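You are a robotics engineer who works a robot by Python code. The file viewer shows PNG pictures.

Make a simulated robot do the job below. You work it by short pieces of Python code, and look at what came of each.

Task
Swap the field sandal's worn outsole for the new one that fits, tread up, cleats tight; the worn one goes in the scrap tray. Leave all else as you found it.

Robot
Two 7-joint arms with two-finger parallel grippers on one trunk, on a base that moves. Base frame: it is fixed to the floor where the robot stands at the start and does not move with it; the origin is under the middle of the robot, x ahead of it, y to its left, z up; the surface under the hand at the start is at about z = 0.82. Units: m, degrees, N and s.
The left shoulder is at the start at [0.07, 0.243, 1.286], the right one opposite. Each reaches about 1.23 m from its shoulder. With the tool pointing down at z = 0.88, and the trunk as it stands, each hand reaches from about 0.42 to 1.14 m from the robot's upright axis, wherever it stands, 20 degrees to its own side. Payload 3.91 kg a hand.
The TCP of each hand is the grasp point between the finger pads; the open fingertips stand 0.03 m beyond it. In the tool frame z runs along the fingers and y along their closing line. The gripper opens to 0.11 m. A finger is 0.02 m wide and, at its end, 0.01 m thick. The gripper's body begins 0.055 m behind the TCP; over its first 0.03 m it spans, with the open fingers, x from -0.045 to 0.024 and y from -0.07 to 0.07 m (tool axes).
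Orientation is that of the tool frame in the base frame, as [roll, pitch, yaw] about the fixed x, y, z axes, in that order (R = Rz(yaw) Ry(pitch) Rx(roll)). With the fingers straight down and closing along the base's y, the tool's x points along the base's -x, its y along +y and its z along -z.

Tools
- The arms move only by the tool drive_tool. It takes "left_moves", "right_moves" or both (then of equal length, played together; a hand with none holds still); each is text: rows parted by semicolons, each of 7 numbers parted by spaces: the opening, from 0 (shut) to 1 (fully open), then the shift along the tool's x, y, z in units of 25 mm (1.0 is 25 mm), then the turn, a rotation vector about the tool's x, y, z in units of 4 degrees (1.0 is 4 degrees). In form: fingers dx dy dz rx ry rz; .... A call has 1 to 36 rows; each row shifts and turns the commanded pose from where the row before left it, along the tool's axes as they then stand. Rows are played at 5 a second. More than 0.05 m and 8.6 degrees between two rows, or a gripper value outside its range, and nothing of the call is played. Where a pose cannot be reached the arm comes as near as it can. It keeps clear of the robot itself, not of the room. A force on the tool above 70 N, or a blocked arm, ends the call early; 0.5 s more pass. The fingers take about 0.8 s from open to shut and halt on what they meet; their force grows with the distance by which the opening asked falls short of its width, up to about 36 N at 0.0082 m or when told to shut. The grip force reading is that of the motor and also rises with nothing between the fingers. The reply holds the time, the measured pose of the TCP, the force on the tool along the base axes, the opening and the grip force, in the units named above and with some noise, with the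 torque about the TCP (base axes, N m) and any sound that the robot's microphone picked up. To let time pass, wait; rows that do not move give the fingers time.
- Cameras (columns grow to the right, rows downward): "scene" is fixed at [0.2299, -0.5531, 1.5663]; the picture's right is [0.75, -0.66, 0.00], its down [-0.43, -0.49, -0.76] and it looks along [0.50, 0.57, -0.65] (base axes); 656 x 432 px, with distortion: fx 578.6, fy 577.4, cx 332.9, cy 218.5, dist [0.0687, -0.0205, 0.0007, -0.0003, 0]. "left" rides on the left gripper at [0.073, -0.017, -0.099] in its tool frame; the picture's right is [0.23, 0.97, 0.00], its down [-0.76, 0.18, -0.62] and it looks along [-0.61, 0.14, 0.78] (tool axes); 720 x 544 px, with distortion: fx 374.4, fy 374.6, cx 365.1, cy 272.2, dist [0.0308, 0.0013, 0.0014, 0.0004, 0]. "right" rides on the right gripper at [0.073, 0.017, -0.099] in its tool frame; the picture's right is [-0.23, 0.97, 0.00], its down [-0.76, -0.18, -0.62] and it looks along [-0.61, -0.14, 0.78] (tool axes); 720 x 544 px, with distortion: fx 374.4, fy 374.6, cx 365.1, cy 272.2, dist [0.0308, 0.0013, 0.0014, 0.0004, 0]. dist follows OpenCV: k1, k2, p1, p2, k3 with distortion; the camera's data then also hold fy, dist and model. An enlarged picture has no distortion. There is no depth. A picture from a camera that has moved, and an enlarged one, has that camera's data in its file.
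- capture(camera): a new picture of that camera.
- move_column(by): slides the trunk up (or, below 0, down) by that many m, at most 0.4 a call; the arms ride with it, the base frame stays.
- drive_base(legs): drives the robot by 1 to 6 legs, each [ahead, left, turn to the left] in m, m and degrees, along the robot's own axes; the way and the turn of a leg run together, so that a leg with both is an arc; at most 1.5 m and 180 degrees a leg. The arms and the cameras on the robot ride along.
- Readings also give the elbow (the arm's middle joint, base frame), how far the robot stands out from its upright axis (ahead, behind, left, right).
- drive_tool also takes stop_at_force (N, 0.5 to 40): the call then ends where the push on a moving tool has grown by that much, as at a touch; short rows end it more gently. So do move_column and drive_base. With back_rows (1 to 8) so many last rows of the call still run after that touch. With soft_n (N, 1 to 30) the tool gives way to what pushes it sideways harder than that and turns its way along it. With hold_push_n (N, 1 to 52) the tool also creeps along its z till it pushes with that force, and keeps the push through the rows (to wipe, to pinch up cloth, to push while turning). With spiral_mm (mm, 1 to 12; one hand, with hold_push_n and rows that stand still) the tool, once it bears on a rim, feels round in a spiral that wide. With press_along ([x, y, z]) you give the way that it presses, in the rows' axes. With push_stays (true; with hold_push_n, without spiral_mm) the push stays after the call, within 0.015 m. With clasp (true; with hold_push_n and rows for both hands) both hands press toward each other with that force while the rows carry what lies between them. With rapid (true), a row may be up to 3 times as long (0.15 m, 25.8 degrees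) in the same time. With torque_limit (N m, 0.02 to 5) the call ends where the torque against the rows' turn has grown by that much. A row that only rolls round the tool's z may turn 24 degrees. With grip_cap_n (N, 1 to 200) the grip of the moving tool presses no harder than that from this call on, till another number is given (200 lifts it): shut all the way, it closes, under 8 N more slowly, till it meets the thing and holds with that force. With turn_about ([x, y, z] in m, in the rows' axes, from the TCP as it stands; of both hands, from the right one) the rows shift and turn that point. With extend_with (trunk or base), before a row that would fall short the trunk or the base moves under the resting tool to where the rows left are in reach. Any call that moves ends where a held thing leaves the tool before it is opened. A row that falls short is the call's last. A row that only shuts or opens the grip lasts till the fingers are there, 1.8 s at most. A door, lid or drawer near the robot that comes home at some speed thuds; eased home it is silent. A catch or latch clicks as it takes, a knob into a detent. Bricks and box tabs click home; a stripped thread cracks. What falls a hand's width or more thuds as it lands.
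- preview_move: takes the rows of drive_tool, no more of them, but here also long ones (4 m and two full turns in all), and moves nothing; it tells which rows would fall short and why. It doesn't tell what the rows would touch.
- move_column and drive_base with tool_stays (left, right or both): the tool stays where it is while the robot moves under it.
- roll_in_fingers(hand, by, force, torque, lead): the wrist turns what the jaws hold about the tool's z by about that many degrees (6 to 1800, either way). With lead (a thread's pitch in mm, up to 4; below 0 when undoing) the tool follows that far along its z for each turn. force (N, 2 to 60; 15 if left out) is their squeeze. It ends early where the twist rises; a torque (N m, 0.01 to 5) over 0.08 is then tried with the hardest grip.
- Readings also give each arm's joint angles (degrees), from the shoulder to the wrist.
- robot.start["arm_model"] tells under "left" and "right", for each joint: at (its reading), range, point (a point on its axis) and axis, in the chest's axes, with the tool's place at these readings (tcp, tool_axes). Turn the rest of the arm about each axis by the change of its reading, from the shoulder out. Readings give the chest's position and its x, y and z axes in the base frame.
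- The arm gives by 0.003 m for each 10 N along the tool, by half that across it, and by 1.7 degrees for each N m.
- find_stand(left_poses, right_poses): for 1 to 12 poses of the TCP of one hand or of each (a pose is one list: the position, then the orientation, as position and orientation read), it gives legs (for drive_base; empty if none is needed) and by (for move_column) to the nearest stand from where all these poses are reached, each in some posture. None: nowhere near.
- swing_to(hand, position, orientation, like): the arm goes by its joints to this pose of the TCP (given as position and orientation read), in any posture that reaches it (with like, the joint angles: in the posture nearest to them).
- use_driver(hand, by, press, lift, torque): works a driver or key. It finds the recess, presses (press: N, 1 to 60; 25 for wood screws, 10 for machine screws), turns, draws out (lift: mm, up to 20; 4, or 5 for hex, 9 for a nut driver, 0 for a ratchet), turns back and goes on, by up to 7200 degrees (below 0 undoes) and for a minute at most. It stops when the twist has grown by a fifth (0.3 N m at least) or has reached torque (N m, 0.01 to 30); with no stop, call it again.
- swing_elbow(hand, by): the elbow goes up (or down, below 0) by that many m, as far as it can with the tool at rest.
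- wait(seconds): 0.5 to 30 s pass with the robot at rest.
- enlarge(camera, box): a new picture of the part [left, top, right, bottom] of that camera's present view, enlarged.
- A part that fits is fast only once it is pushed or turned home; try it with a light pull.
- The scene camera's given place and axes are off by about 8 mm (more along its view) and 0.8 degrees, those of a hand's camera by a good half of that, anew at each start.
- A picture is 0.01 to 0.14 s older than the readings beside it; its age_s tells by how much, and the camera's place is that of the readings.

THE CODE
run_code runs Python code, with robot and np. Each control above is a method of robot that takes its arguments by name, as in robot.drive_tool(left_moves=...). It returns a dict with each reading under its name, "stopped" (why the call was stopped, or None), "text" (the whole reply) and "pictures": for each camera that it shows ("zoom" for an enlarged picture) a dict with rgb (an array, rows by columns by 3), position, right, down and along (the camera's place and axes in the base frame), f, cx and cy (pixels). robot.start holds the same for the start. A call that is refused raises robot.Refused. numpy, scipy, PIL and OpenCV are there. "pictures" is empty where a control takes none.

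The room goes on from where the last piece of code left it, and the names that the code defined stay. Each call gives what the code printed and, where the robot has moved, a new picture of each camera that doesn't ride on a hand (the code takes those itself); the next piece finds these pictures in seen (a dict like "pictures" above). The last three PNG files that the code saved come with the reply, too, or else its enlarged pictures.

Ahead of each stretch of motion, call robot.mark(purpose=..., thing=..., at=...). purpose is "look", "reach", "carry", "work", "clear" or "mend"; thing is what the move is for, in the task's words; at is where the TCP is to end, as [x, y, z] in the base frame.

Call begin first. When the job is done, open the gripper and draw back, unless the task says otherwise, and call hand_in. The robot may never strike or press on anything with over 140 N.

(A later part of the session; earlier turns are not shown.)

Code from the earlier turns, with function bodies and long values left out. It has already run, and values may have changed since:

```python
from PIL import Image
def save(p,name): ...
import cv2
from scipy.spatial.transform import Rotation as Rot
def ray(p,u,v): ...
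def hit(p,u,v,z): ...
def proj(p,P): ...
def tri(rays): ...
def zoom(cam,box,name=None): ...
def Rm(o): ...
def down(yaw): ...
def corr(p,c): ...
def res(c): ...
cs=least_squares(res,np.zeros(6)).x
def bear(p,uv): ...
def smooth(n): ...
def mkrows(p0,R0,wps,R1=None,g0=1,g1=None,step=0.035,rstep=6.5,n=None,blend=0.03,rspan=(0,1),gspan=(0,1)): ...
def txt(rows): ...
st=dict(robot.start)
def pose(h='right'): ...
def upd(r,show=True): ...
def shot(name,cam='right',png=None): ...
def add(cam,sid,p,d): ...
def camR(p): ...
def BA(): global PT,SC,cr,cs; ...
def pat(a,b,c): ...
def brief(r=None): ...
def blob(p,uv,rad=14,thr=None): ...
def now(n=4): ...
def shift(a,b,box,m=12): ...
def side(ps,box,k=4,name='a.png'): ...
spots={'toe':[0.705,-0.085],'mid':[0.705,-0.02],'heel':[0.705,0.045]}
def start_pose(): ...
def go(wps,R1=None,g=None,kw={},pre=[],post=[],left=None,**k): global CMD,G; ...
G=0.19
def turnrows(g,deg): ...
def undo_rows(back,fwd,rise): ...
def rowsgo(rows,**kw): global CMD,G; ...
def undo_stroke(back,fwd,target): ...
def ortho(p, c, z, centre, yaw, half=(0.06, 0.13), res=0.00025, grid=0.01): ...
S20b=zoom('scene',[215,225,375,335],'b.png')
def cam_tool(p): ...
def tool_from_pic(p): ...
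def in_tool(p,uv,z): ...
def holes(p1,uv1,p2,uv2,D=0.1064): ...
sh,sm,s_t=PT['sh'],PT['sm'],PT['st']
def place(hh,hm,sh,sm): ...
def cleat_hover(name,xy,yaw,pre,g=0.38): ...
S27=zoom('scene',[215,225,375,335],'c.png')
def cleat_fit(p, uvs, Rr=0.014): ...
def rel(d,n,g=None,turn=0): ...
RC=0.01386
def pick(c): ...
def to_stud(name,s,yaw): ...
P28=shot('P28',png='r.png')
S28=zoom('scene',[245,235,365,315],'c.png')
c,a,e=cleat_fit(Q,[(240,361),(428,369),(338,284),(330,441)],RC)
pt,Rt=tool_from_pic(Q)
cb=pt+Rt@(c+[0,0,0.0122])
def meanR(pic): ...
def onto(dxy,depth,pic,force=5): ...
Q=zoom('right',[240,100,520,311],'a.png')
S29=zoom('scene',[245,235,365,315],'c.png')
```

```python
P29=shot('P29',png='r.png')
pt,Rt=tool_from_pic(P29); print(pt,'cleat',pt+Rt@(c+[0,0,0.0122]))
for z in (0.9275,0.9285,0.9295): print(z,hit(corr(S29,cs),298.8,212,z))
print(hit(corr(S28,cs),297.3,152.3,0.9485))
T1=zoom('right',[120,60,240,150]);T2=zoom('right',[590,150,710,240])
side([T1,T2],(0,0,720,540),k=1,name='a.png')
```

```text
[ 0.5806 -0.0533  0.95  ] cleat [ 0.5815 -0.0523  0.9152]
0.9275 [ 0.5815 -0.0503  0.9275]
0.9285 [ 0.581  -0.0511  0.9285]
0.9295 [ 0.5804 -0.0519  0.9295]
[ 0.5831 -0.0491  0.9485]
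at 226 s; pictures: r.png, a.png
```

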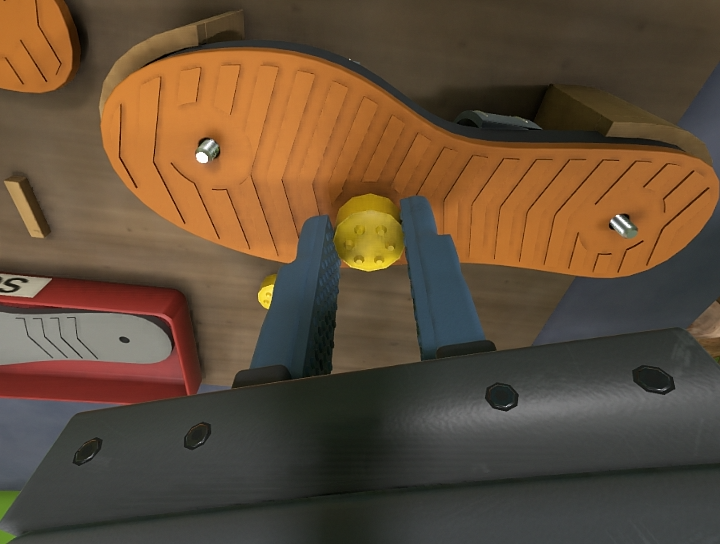

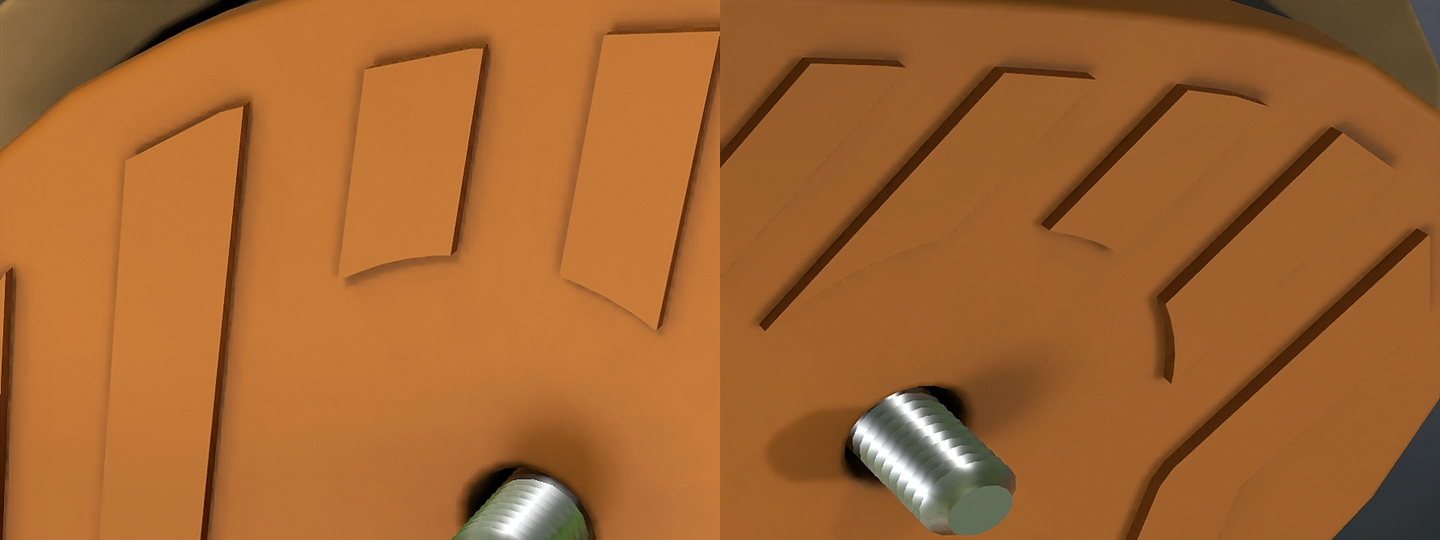

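```python
T1=zoom('right',[145,105,265,195]); 
a_,b_=holes(T2,(260,510),P29,(201.5,157),D=0.1698) if False else (None,None)
for z in (0.032,0.033,0.034,0.035):
    a_,b_=in_tool(T2,(260,510),z),in_tool(P29,(201.5,157),z); u=(b_-a_)/np.linalg.norm(b_-a_)
    print(z,np.linalg.norm(a_-b_),'mid',a_+(b_-a_)*0.618-0.017*np.array([-u[1],u[0],0]))
print(pat(PT['sh'],PT['sm'],PT['st']),pat(PT['Ah'],PT['Am'],PT['At']))
C=zoom('right',[310,185,430,275],'a.png'); save(T1,'b.png')
S29b=zoom('scene',[270,255,330,295],'c.png')
```

```text
0.032 0.1666022131336454 mid [-0.0008  0.0006  0.032 ]
0.033 0.1679002873521751 mid [-0.0012  0.0005  0.033 ]
0.034 0.16919836157070478 mid [-0.0017  0.0005  0.034 ]
0.035 0.1704964357892344 mid [-0.0022  0.0004  0.035 ]
(np.float64(0.1696819983607568), np.float64(0.1047434241653555), np.float64(0.01688522077252157), np.float64(-84.42968821024597)) (np.float64(0.1702810885651383), np.float64(0.10524947875272055), np.float64(0.017213395432320484), np.float64(-84.79903198838588))
at 226 s; pictures: a.png, b.png, c.png
```

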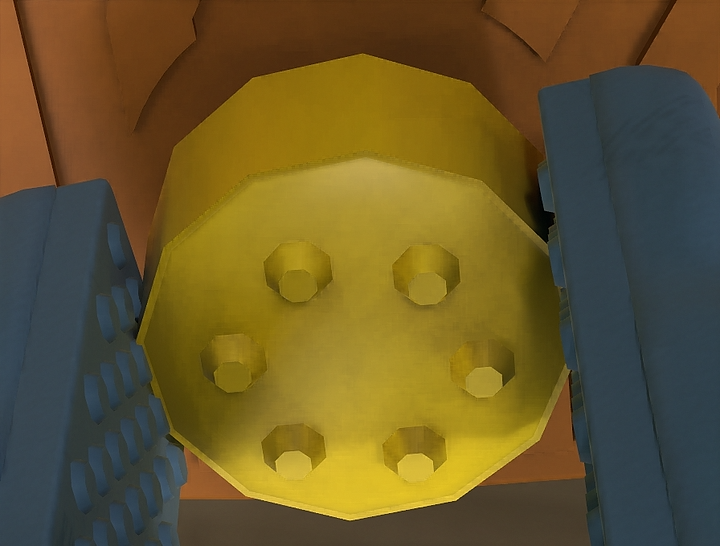

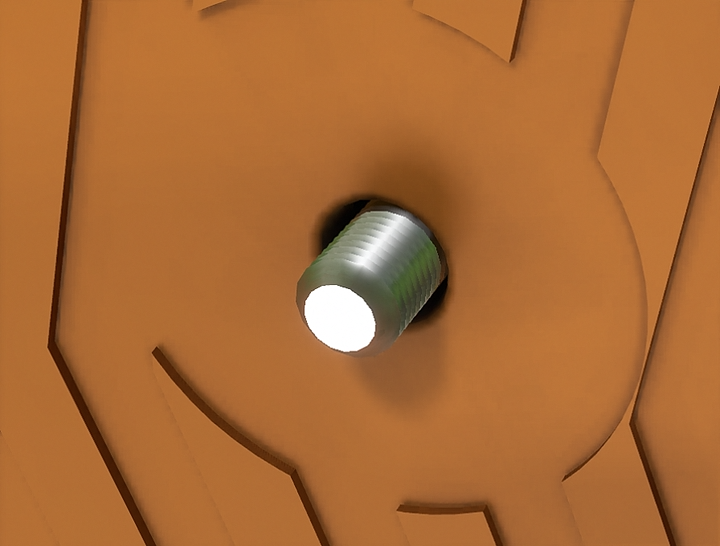

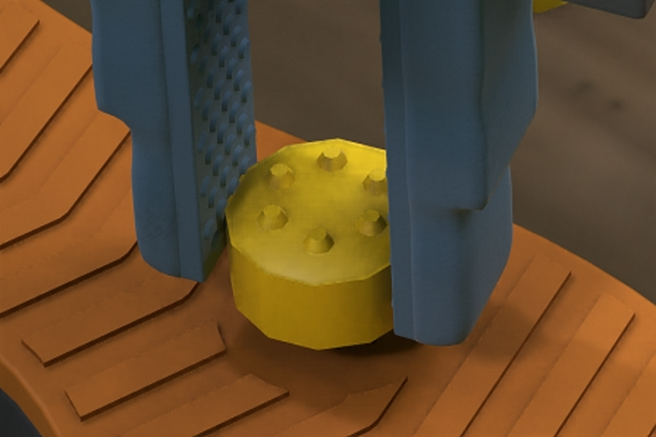

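```python
rowsgo([[G,-0.0008/0.025,0.0002/0.025,0,0,0,0]]+[[G,0,0,0.0012/0.025,0,0,0]]*7,stop_at_force=8)
P30=shot('P30',png='r.png'); print(tool_from_pic(P30)[0])
S30=zoom('scene',[245,235,365,315],'c.png')
```

```text
{'stopped': None, 'time_s': 228.3, 'position': [0.58, -0.0526, 0.9443], 'orientation': [179.8, 0.3, -150.2], 'force': [1.0, 0.0, 5.8], 'moment': [0.05, 0.08, -0.04], 'gripper_width': 0.0266, 'grasp_force': 18.1, 'joint angles': [87.0, 37.2, -104.5, 124.2, -102.0, 77.5, -121.0], 'elbow': [0.5225, -0.5442, 1.2518]}
[ 0.5807 -0.0522  0.944 ]
at 228 s; pictures: scene, r.png, c.png
```

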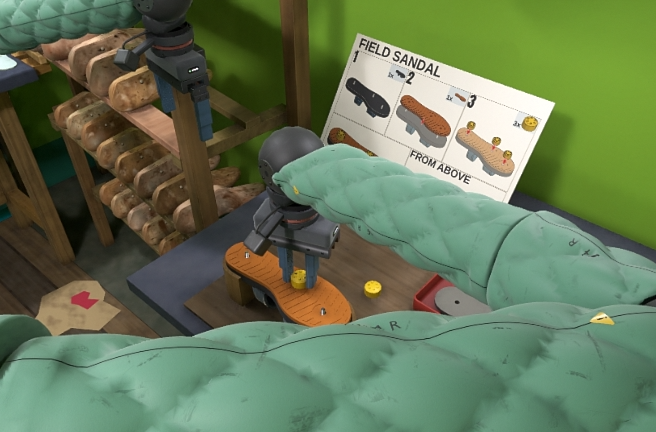

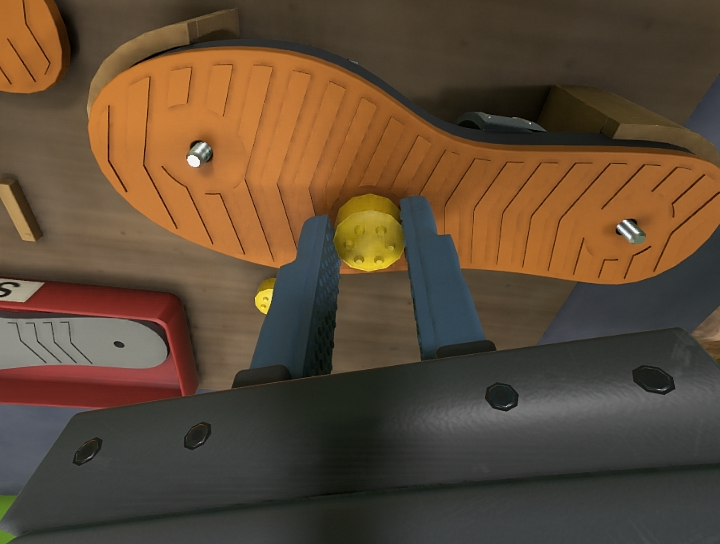

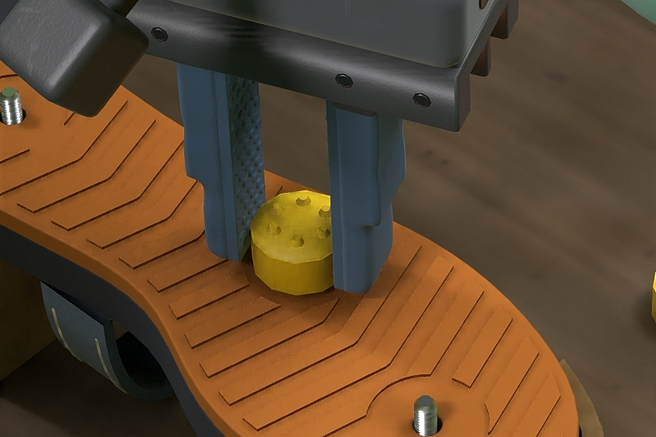

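```python
robot.mark(purpose='work',thing='middle cleat',at=[0.581,-0.0515,0.941])
rowsgo([[G,0,0,0,0,0,1.5]]+turnrows(G,264),torque_limit=0.25)
P31=shot('P31',png='r.png'); print(tool_from_pic(P31)[0])
S31=zoom('scene',[245,235,365,315],'c.png')
```

```text
{'stopped': None, 'time_s': 231.5, 'position': [0.5815, -0.0529, 0.943], 'orientation': [-179.7, -0.2, -60.4], 'force': [2.9, -4.2, 4.8], 'moment': [-0.16, -0.15, 0.0], 'gripper_width': 0.0266, 'grasp_force': 18.4, 'joint angles': [67.7, 38.1, -83.2, 124.1, -109.3, 93.6, 144.7], 'elbow': [0.4881, -0.5459, 1.1205]}
[ 0.5815 -0.0534  0.9436]
at 231 s; pictures: scene, r.png, c.png
```

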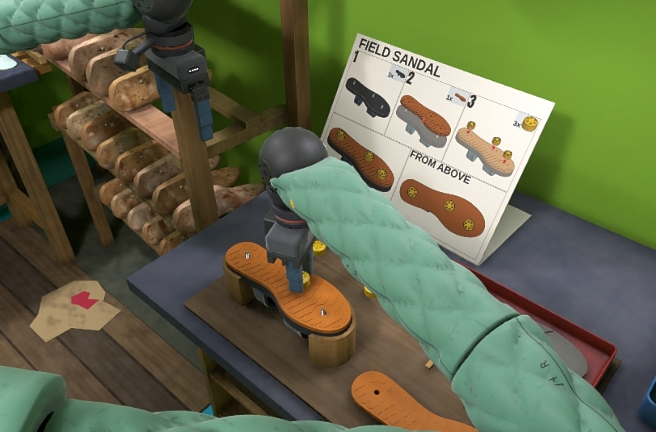

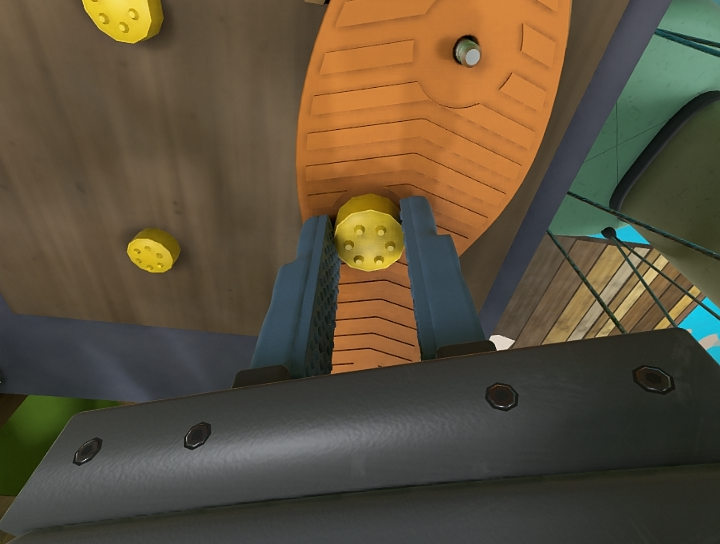

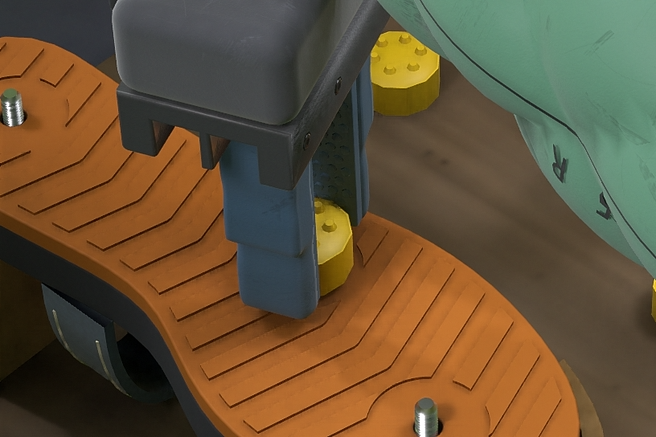

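```python
def regrip(back,dxy=(0,0),up=0.0003,g=0.2):
    p,R=pose(); d=R.T@np.array([dxy[0],dxy[1],up])/0.025
    return rowsgo([[0.35,0,0,0,0,0,0],[0.35,*d,0,0,-1.5]]+turnrows(0.35,-(back-6))+[[g,0,0,0,0,0,0]])
def on_stroke(fwd,tl=0.2):
    return rowsgo([[G,0,0,0.001/0.025,0,0,1.5]]+turnrows(G,fwd-6),torque_limit=tl)
regrip(270,(0.0003,0)); r=on_stroke(240)
S32=zoom('scene',[245,235,365,315],'b.png')
if not r['stopped']:
    regrip(240); r=on_stroke(240)
P32=shot('P32',png='r.png'); print(tool_from_pic(P32)[0])
S33=zoom('scene',[245,235,365,315],'c.png')
```

```text
{'stopped': None, 'time_s': 236.4, 'position': [0.5802, -0.0521, 0.9423], 'orientation': [179.7, 0.0, -150.0], 'force': [-0.5, 0.1, 0.2], 'moment': [-0.03, 0.03, 0.06], 'gripper_width': 0.0266, 'grasp_force': 14.6, 'joint angles': [86.5, 37.2, -104.2, 124.1, -102.0, 77.8, -121.5], 'elbow': [0.5211, -0.5408, 1.2483]}
{'stopped': None, 'time_s': 239.2, 'position': [0.5811, -0.0522, 0.9405], 'orientation': [-179.9, -0.2, -30.4], 'force': [2.3, 0.3, -0.1], 'moment': [-0.14, -0.11, 0.03], 'gripper_width': 0.0267, 'grasp_force': 18.3, 'joint angles': [70.3, 38.3, -86.2, 124.0, -108.3, 91.4, 115.4], 'elbow': [0.4941, -0.547, 1.1324]}
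{'stopped': None, 'time_s': 243.2, 'position': [0.5804, -0.0522, 0.9422], 'orientation': [179.7, 0.0, -150.4], 'force': [-1.9, -1.7, 1.3], 'moment': [0.03, -0.01, 0.0], 'gripper_width': 0.0267, 'grasp_force': 17.6, 'joint angles': [86.9, 37.0, -104.8, 124.0, -101.9, 77.3, -121.1], 'elbow': [0.5231, -0.5402, 1.2524]}
{'stopped': None, 'time_s': 246.3, 'position': [0.5802, -0.0533, 0.9412], 'orientation': [-179.8, -0.4, -30.6], 'force': [6.3, -0.5, 1.9], 'moment': [-0.21, -0.13, 0.05], 'gripper_width': 0.0267, 'grasp_force': 17.6, 'joint angles': [69.7, 38.3, -85.8, 124.2, -108.8, 91.6, 115.5], 'elbow': [0.4902, -0.5462, 1.132]}
[ 0.5813 -0.0522  0.9416]
at 246 s; pictures: scene, b.png, r.png, c.png
```

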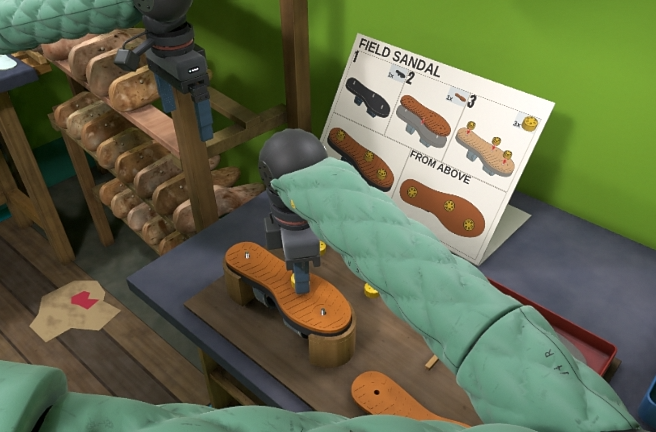

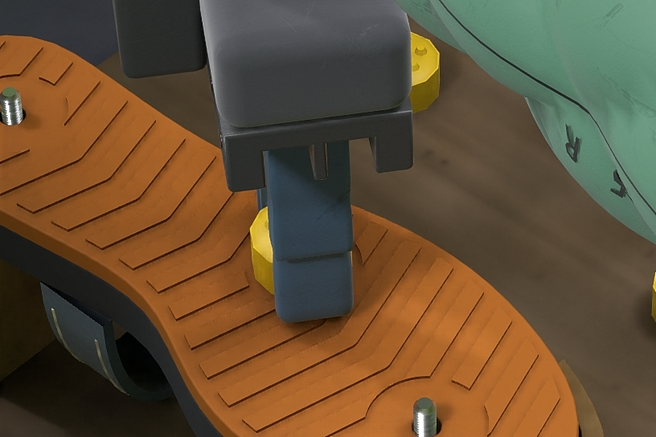

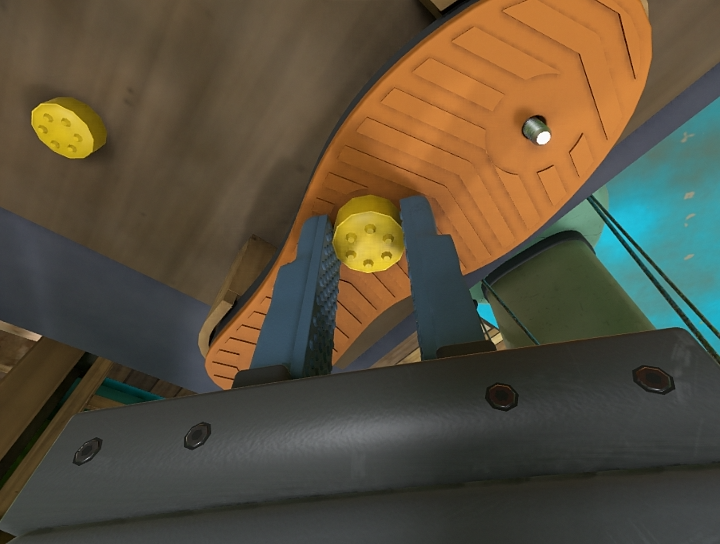

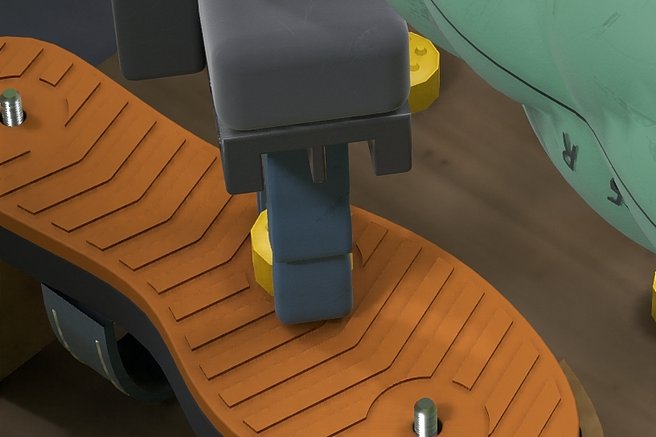

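```python
def slow_stroke(fwd,tl,per=12,push=0.0008):
    n=int(round(fwd/per))
    return rowsgo([[G,0,0,push/0.025,0,0,min(per,6)/4]]+[[G,0,0,0,0,0,(fwd-min(per,6))/n/4]]*n,torque_limit=tl)
regrip(240,(0.0007,0.0002)); r=slow_stroke(240,0.25)
P32=shot('P32',png='r.png'); print(tool_from_pic(P32)[0])
S34=zoom('scene',[245,235,365,315],'c.png')
```

```text
{'stopped': None, 'time_s': 250.8, 'position': [0.5814, -0.0507, 0.9422], 'orientation': [179.7, 0.1, -150.3], 'force': [-2.0, -1.8, 0.8], 'moment': [0.04, -0.02, -0.01], 'gripper_width': 0.0267, 'grasp_force': 17.6, 'joint angles': [86.8, 37.0, -104.7, 123.9, -102.0, 77.4, -121.1], 'elbow': [0.5235, -0.5387, 1.2518]}
{'stopped': None, 'time_s': 255.4, 'position': [0.5802, -0.0514, 0.9407], 'orientation': [-179.9, -0.1, -30.1], 'force': [1.5, -0.2, 1.3], 'moment': [0.02, -0.05, 0.02], 'gripper_width': 0.0267, 'grasp_force': 17.8, 'joint angles': [69.4, 38.1, -85.5, 123.9, -108.7, 91.9, 115.0], 'elbow': [0.4913, -0.5451, 1.1332]}
[ 0.581  -0.0511  0.9399]
at 255 s; pictures: scene, r.png, c.png
```

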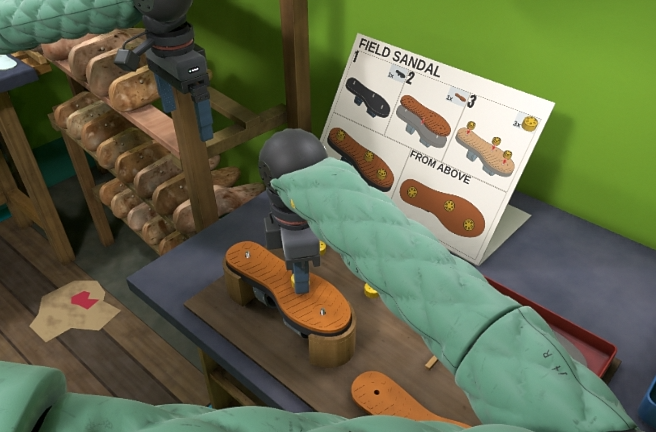

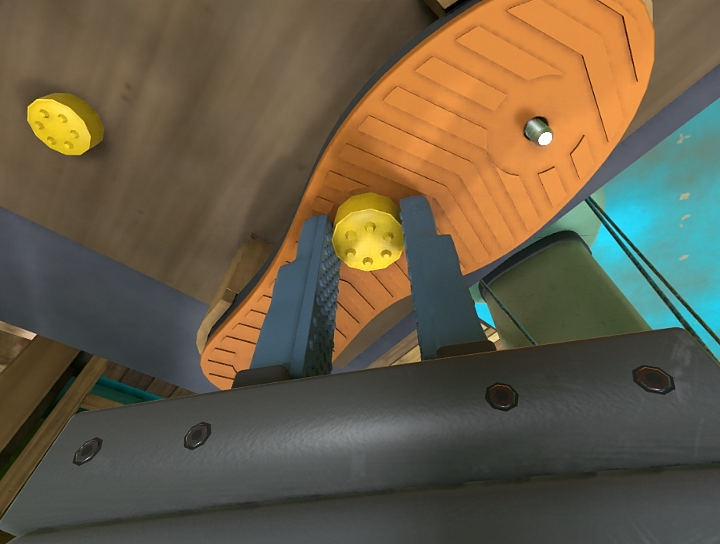

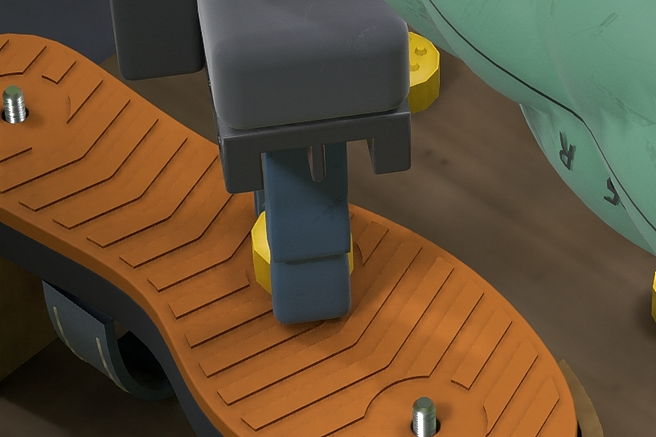

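```python
regrip(210,(0,0),g=0.16); r=slow_stroke(210,0.25,per=8,push=0.0006)
P32=shot('P32',png='r.png'); print(tool_from_pic(P32)[0])
S35=zoom('scene',[245,235,365,315],'c.png')
```

```text
{'stopped': None, 'time_s': 259.1, 'position': [0.5814, -0.052, 0.9402], 'orientation': [179.7, -0.1, -179.9], 'force': [0.7, 0.0, 0.0], 'moment': [0.01, -0.04, 0.01], 'gripper_width': 0.0262, 'grasp_force': 31.7, 'joint angles': [84.9, 37.4, -102.6, 123.8, -102.7, 79.0, -91.9], 'elbow': [0.5171, -0.5409, 1.2358]}
{'stopped': 'stopped in row 14 (right hand): the torque grew by the amount asked; the commanded pose is now the measured one', 'time_s': 262.4, 'position': [0.5816, -0.0519, 0.94], 'orientation': [-180.0, -0.1, 80.2], 'force': [0.4, -0.9, 0.3], 'moment': [0.13, -0.06, -0.21], 'gripper_width': 0.0262, 'grasp_force': 31.4, 'joint angles': [77.9, 38.1, -94.9, 123.8, -105.3, 85.0, 6.6], 'elbow': [0.5072, -0.5455, 1.1851]}
  >> stopped in row 14 (right hand): the torque grew by the amount asked; the commanded pose is now the measured one
[ 0.5826 -0.052   0.9391]
at 262 s; pictures: scene, r.png, c.png
```

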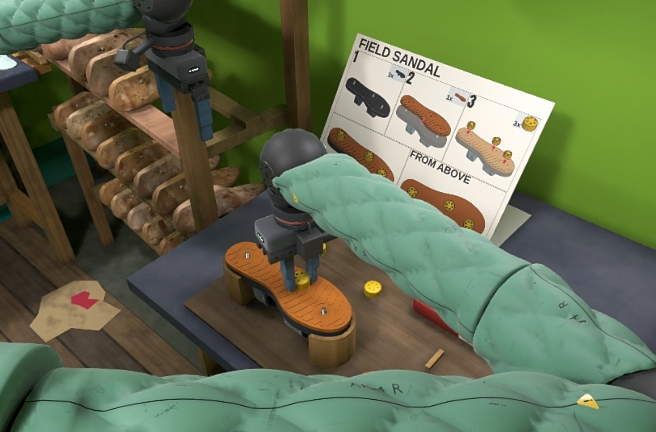

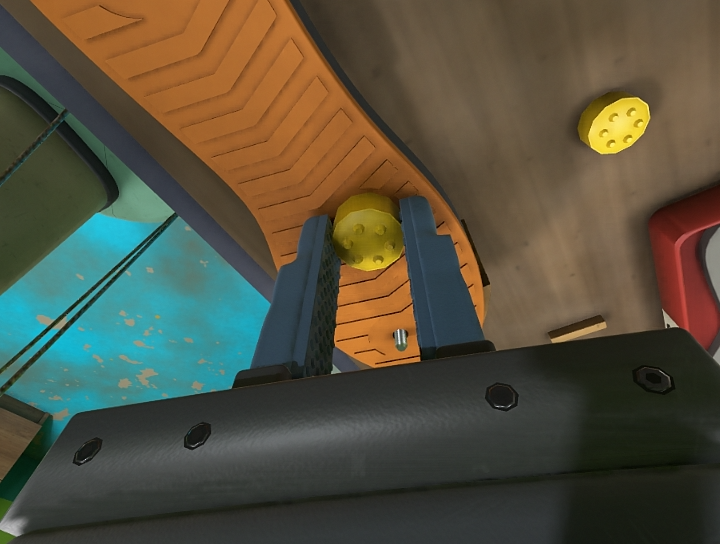

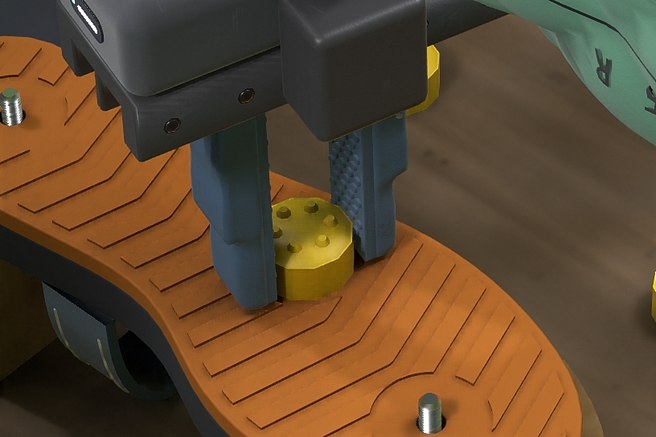

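```python
def snug(target=0.45,step=3,maxdeg=30):
    tot=0
    while tot<maxdeg:
        r=upd(robot.drive_tool(right_moves=txt([[G,0,0,0,0,0,step/4]])),False); tot+=step
        print(tot,r['right_orientation'],r['right_moment'],r['right_force'],r['right_gripper_width'],r['stopped'],[l for l in r['text'].split('\n') if 'sound' in l or 'heard' in l])
        if r['right_moment'][2]>target or r['stopped'] or r['right_gripper_width']>0.0269: break
snug(0.4,3,15)
P32=shot('P32',png='r.png')
S36=zoom('scene',[245,235,365,315],'c.png')
```

```text
3 [179.9, 0.1, 78.1] [0.0, 0.02, 0.3] [0.9, -0.2, 1.9] 0.0262 None []
6 [179.9, 0.2, 75.2] [-0.01, 0.01, 0.34] [-0.1, -1.0, -0.9] 0.0262 None []
9 [-179.9, 0.2, 71.8] [-0.04, 0.0, 0.33] [-2.3, -1.7, 1.1] 0.0263 None []
12 [-180.0, -0.2, 69.3] [0.03, -0.01, 0.43] [0.3, 0.1, 0.6] 0.0263 None []
at 264 s; pictures: scene, r.png, c.png
```

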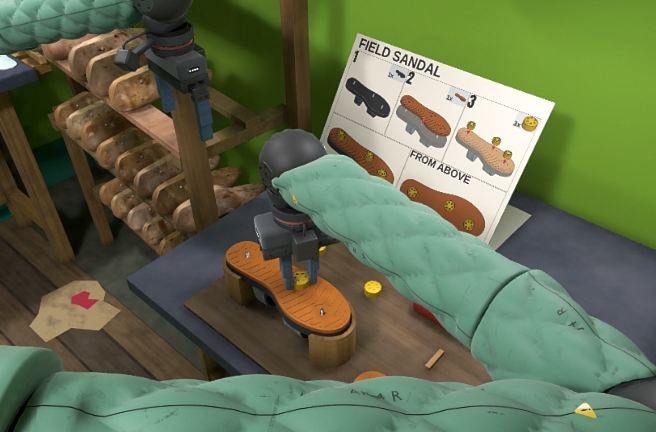

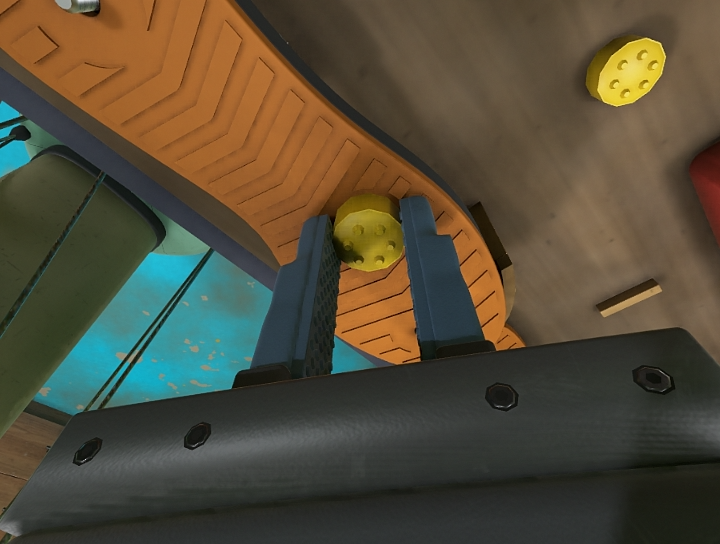

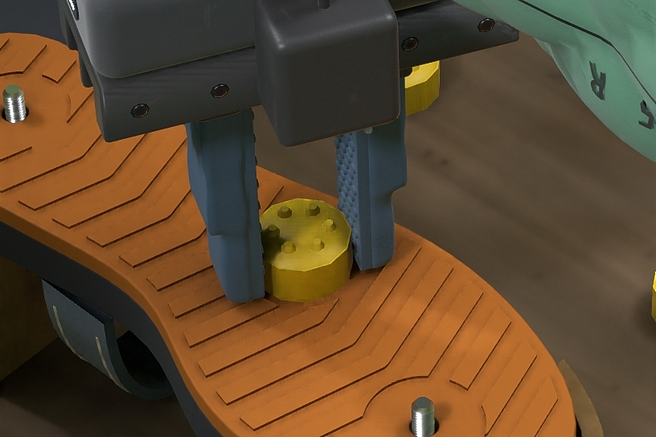

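```python
snug(0.6,5,25)
P32=shot('P32',png='r.png')
S37=zoom('scene',[215,225,385,375],'c.png')
```

```text
5 [179.9, 0.0, 64.5] [0.0, 0.02, 0.49] [-1.4, -0.3, 0.6] 0.0263 None []
10 [180.0, -0.2, 59.2] [-0.02, 0.04, 0.44] [-2.1, 0.8, 0.1] 0.0264 None []
15 [-179.8, 0.0, 53.9] [-0.02, 0.05, 0.31] [-2.3, 0.6, 0.6] 0.0267 None []
20 [-179.9, -0.1, 49.1] [0.03, 0.01, 0.27] [0.3, 1.9, 1.0] 0.0268 None []
25 [-179.8, 0.0, 43.9] [-0.01, 0.03, 0.21] [-2.1, -0.4, -1.1] 0.0266 None []
at 267 s; pictures: scene, r.png, c.png
```

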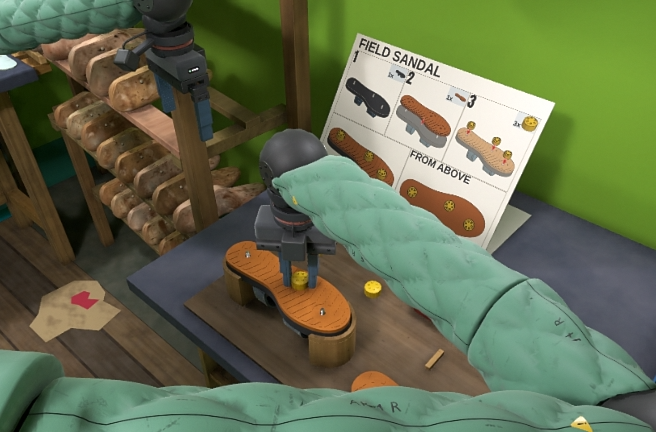

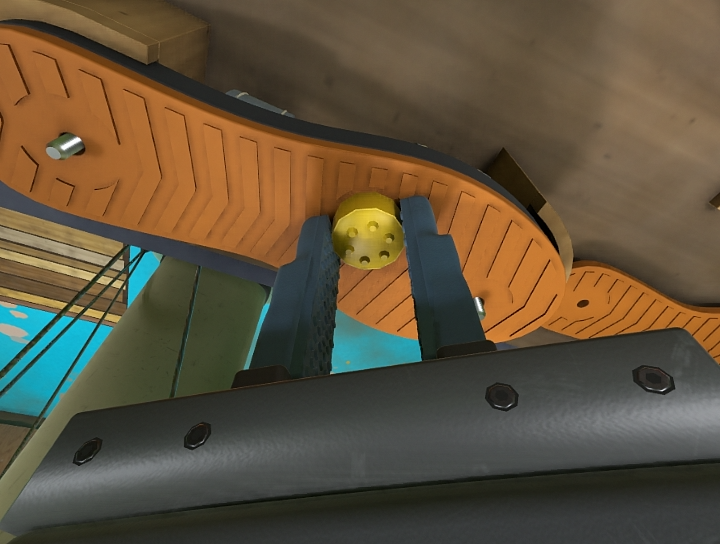

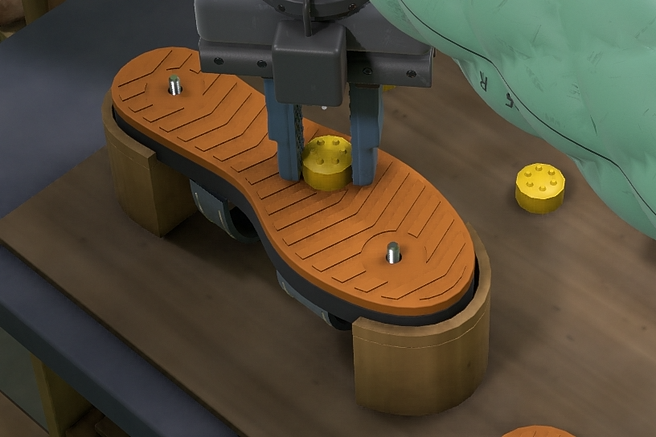

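```python
print(st['text'][-400:])
S37b=zoom('scene',[245,235,365,315]); side([S35,S36,S37b],(240,185,370,315),k=3,name='b.png')
CMD=None
hc=hit(corr(S27,cs),418,80,0.8415); print(hc,spots)
cleat_hover('heel',[0.7003,0.0528],134.9,[0.38])
Q=zoom('right',[240,100,520,311],'a.png'); print(tool_from_pic(Q)[0])
S38=zoom('scene',[215,225,375,335],'c.png')
```

```text
[75.2, 38.3, -91.9, 123.8, -106.1, 87.2, 42.3]
right_elbow: [0.5015, -0.5497, 1.169]
right joints allow a turn about the tool's z of: [140.0, -210.0]
trunk travel left (down, up): [-0.729, 0.211]
robot x, y, heading: [-0.0026, -0.0017, -0.1]
stands out: [0.672, 0.27, 0.767, 0.625]
chest position: [0.0101, 0.0015, 1.2828]
chest axes: [[1.0, 0.0, -0.0084], [0.0, 1.0, -0.0012], [0.0084, 0.0012, 1.0]]
[0.6995 0.0537 0.8415] {'toe': [0.7054, -0.0852], 'mid': [0.7097, -0.0162], 'heel': [0.7007, 0.0524]}
{'stopped': None, 'time_s': 271.1, 'position': [0.7033, 0.0516, 0.8866], 'orientation': [179.8, 0.0, 134.5], 'force': [-0.6, 1.4, 0.4], 'moment': [0.0, 0.0, -0.02], 'gripper_width': 0.0419, 'grasp_force': 0.1, 'joint angles': [77.8, 23.9, -97.0, 101.6, -104.1, 80.4, -54.8], 'elbow': [0.5678, -0.4274, 1.1715]}
[0.7025 0.0515 0.8869]
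at 271 s; pictures: scene, b.png, a.png, c.png
```

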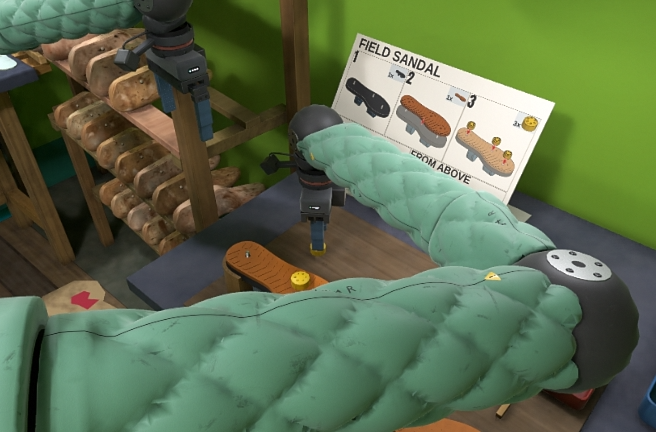

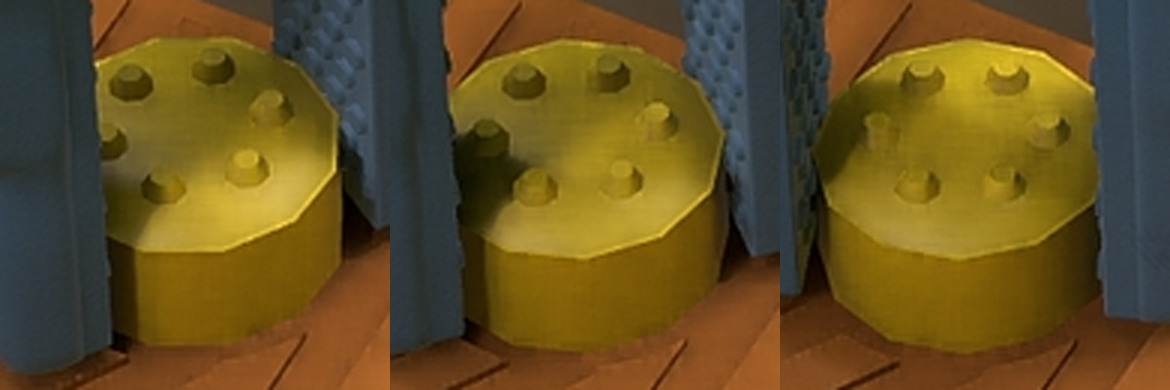

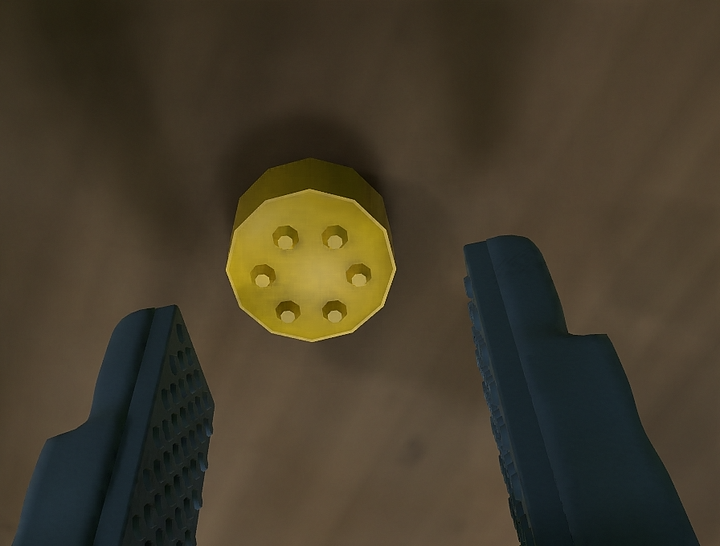

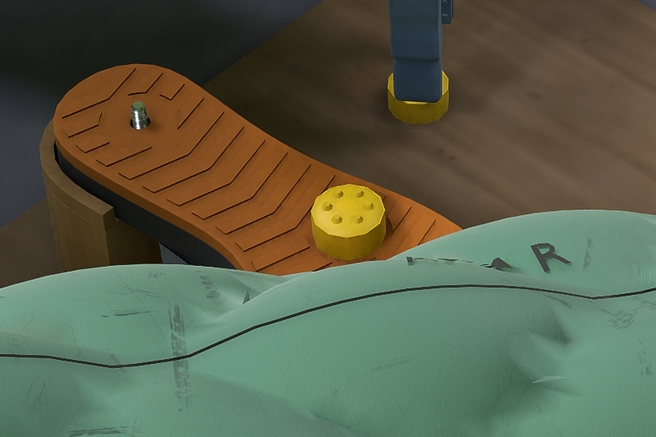

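```python
c,a,e=cleat_fit(Q,[(226,269),(396,266),(310,189),(312,341)],RC); print(c,a,e)
sh2=sh+hit(corr(S38,cs),138.5,105.5,0.916)-hit(corr(S20b,cs),136.5,107,0.916); print(sh2)
pick(c)
if st['right_gripper_width']>0.024: to_stud('heel',sh2,215)
Q=zoom('right',[240,100,520,311],'a.png'); print(tool_from_pic(Q)[0])
P39=shot('P39',png='r.png')
S39=zoom('scene',[195,205,315,285],'c.png')
```

```text
[ 0.0035 -0.0023  0.0455] 12.247348974012677 1.5056062120553406
[0.5554 0.0516 0.9166]
{'stopped': None, 'time_s': 272.7, 'position': [0.6984, 0.0516, 0.863], 'orientation': [179.9, -0.1, 134.5], 'force': [0.1, 0.1, 0.5], 'moment': [-0.02, 0.04, -0.03], 'gripper_width': 0.0266, 'grasp_force': 17.2, 'joint angles': [76.4, 23.6, -97.9, 101.0, -105.6, 79.2, -54.6], 'elbow': [0.565, -0.4257, 1.1622]}
  >> right_mean force: [-0.02, 0.26, -0.26]
{'stopped': None, 'time_s': 276.3, 'position': [0.5559, 0.0529, 0.9705], 'orientation': [-179.7, -0.1, -145.1], 'force': [0.8, 0.9, 0.4], 'moment': [-0.02, 0.01, 0.02], 'gripper_width': 0.0266, 'grasp_force': 17.3, 'joint angles': [85.4, 25.7, -99.4, 122.0, -100.1, 82.7, -117.5], 'elbow': [0.5721, -0.4448, 1.2357]}
[0.5548 0.053  0.9706]
at 276 s; pictures: scene, a.png, r.png, c.png
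```

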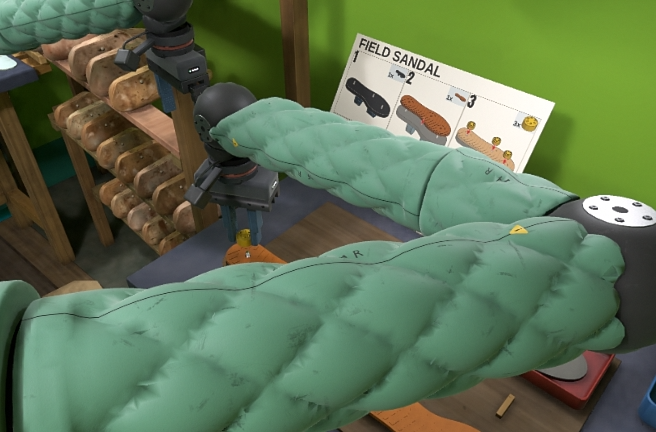

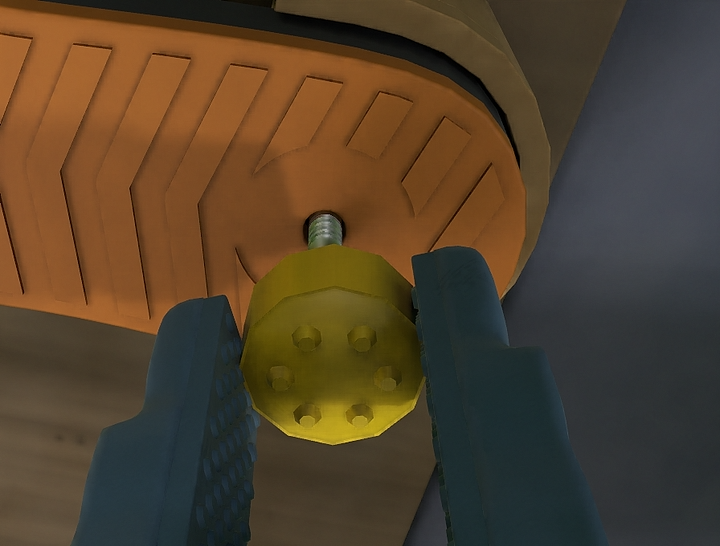

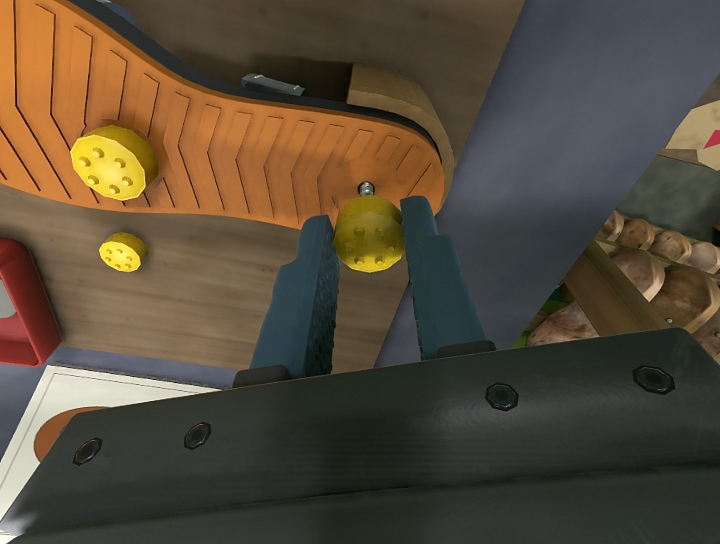

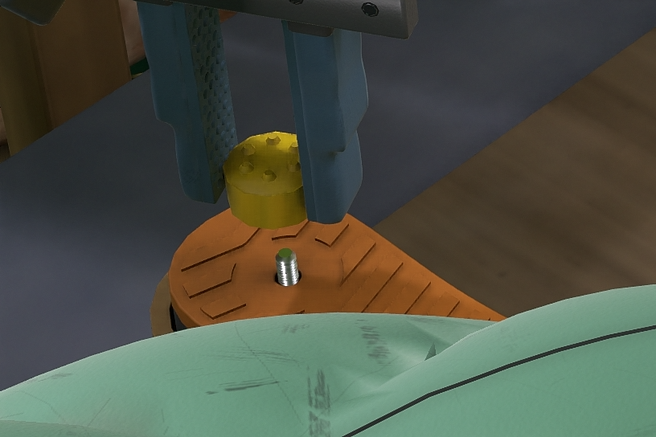

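```python
c,a,e=cleat_fit(Q,[(240,367),(428,367),(334,286),(333,444)],RC); print('cleat in hand',c,a,e)
pt,Rt=tool_from_pic(Q); cb=pt+Rt@(c+[0,0,0.0122]); print('cleat bottom',cb)
sb=hit(corr(Q,cr),325,229,0.9070); print('stud base',sb, 'mid cleat top',hit(corr(P39,cr),107,170,0.9193))
d1=(sb-cb)[:2]
d2=(hit(corr(S39,cs),285.5,253.5,0.916)-hit(corr(S39,cs),270.5,164,cb[2]+0.0122+0.0007))[:2]; print(d1,d2)
Q0=Q
d=(d1+d2)/2; R=meanR(Q)
rowsgo(mkrows([0,0,0],R,[[d[0],d[1],-0.010],[d[0],d[1],-0.017]],R,G,G,n=4))
Q=zoom('right',[240,100,520,311],'a.png'); print(tool_from_pic(Q)[0])
S40=zoom('scene',[195,205,315,285],'c.png')
def track(Qa,Qb,centre,yaw,z=0.9075):
    A=cv2.cvtColor(ortho(Qa,cr,z,centre,yaw,half=(0.05,0.04),res=0.0001,grid=0),cv2.COLOR_RGB2GRAY).astype(np.float32)
    B=cv2.cvtColor(ortho(Qb,cr,z,centre,yaw,half=(0.05,0.04),res=0.0001,grid=0),cv2.COLOR_RGB2GRAY).astype(np.float32)
    Image.fromarray(np.hstack([A,B]).astype(np.uint8)).save('b.png')
    A=A-cv2.GaussianBlur(A,(0,0),8);B=B-cv2.GaussianBlur(B,(0,0),8)
    out=[]
    for (l,t,r,b) in [(200,130,450,260),(450,150,750,260)]:
        m=35;cc=cv2.matchTemplate(B[t-m:b+m,l-m:r+m],A[t:b,l:r],cv2.TM_CCOEFF_NORMED); y,x=np.unravel_index(cc.argmax(),cc.shape)
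        Rr=down(yaw); out.append(np.r_[((x-m)*Rr[:,1]-(y-m)*Rr[:,0])[:2]*0.0001,cc.max()])
    return np.array(out)
tr=track(Q0,Q,sb,215); print(tr)
pt,Rt=tool_from_pic(Q); cb=pt+Rt@(c+[0,0,0.0122]); print('cleat bottom',cb,'left',sb[:2]+tr[:,:2].mean(0)-cb[:2])
```

```text
cleat in hand [-0.0012  0.0003  0.0222] 12.806094138035721 1.753976266607765
cleat bottom [0.5555 0.0538 0.9362]
stud base [0.5539 0.0517 0.907 ] mid cleat top [ 0.5813 -0.0519  0.9193]
[-0.0016 -0.0021] [-0.0006 -0.0025]
{'stopped': None, 'time_s': 277.5, 'position': [0.5543, 0.0511, 0.9548], 'orientation': [-179.7, -0.2, -145.1], 'force': [-0.4, -0.5, 0.7], 'moment': [-0.01, 0.04, -0.01], 'gripper_width': 0.0266, 'grasp_force': 16.8, 'joint angles': [84.4, 25.8, -100.4, 121.7, -101.6, 82.1, -117.6], 'elbow': [0.5722, -0.4444, 1.2278]}
[0.5544 0.052  0.9545]
[[-0.0012  0.0017  0.874 ]
 [ 0.001   0.0015  0.8339]]
cleat bottom [0.5552 0.0527 0.9202] left [-0.0014  0.0005]
at 277 s; pictures: scene, a.png, c.png, b.png
```

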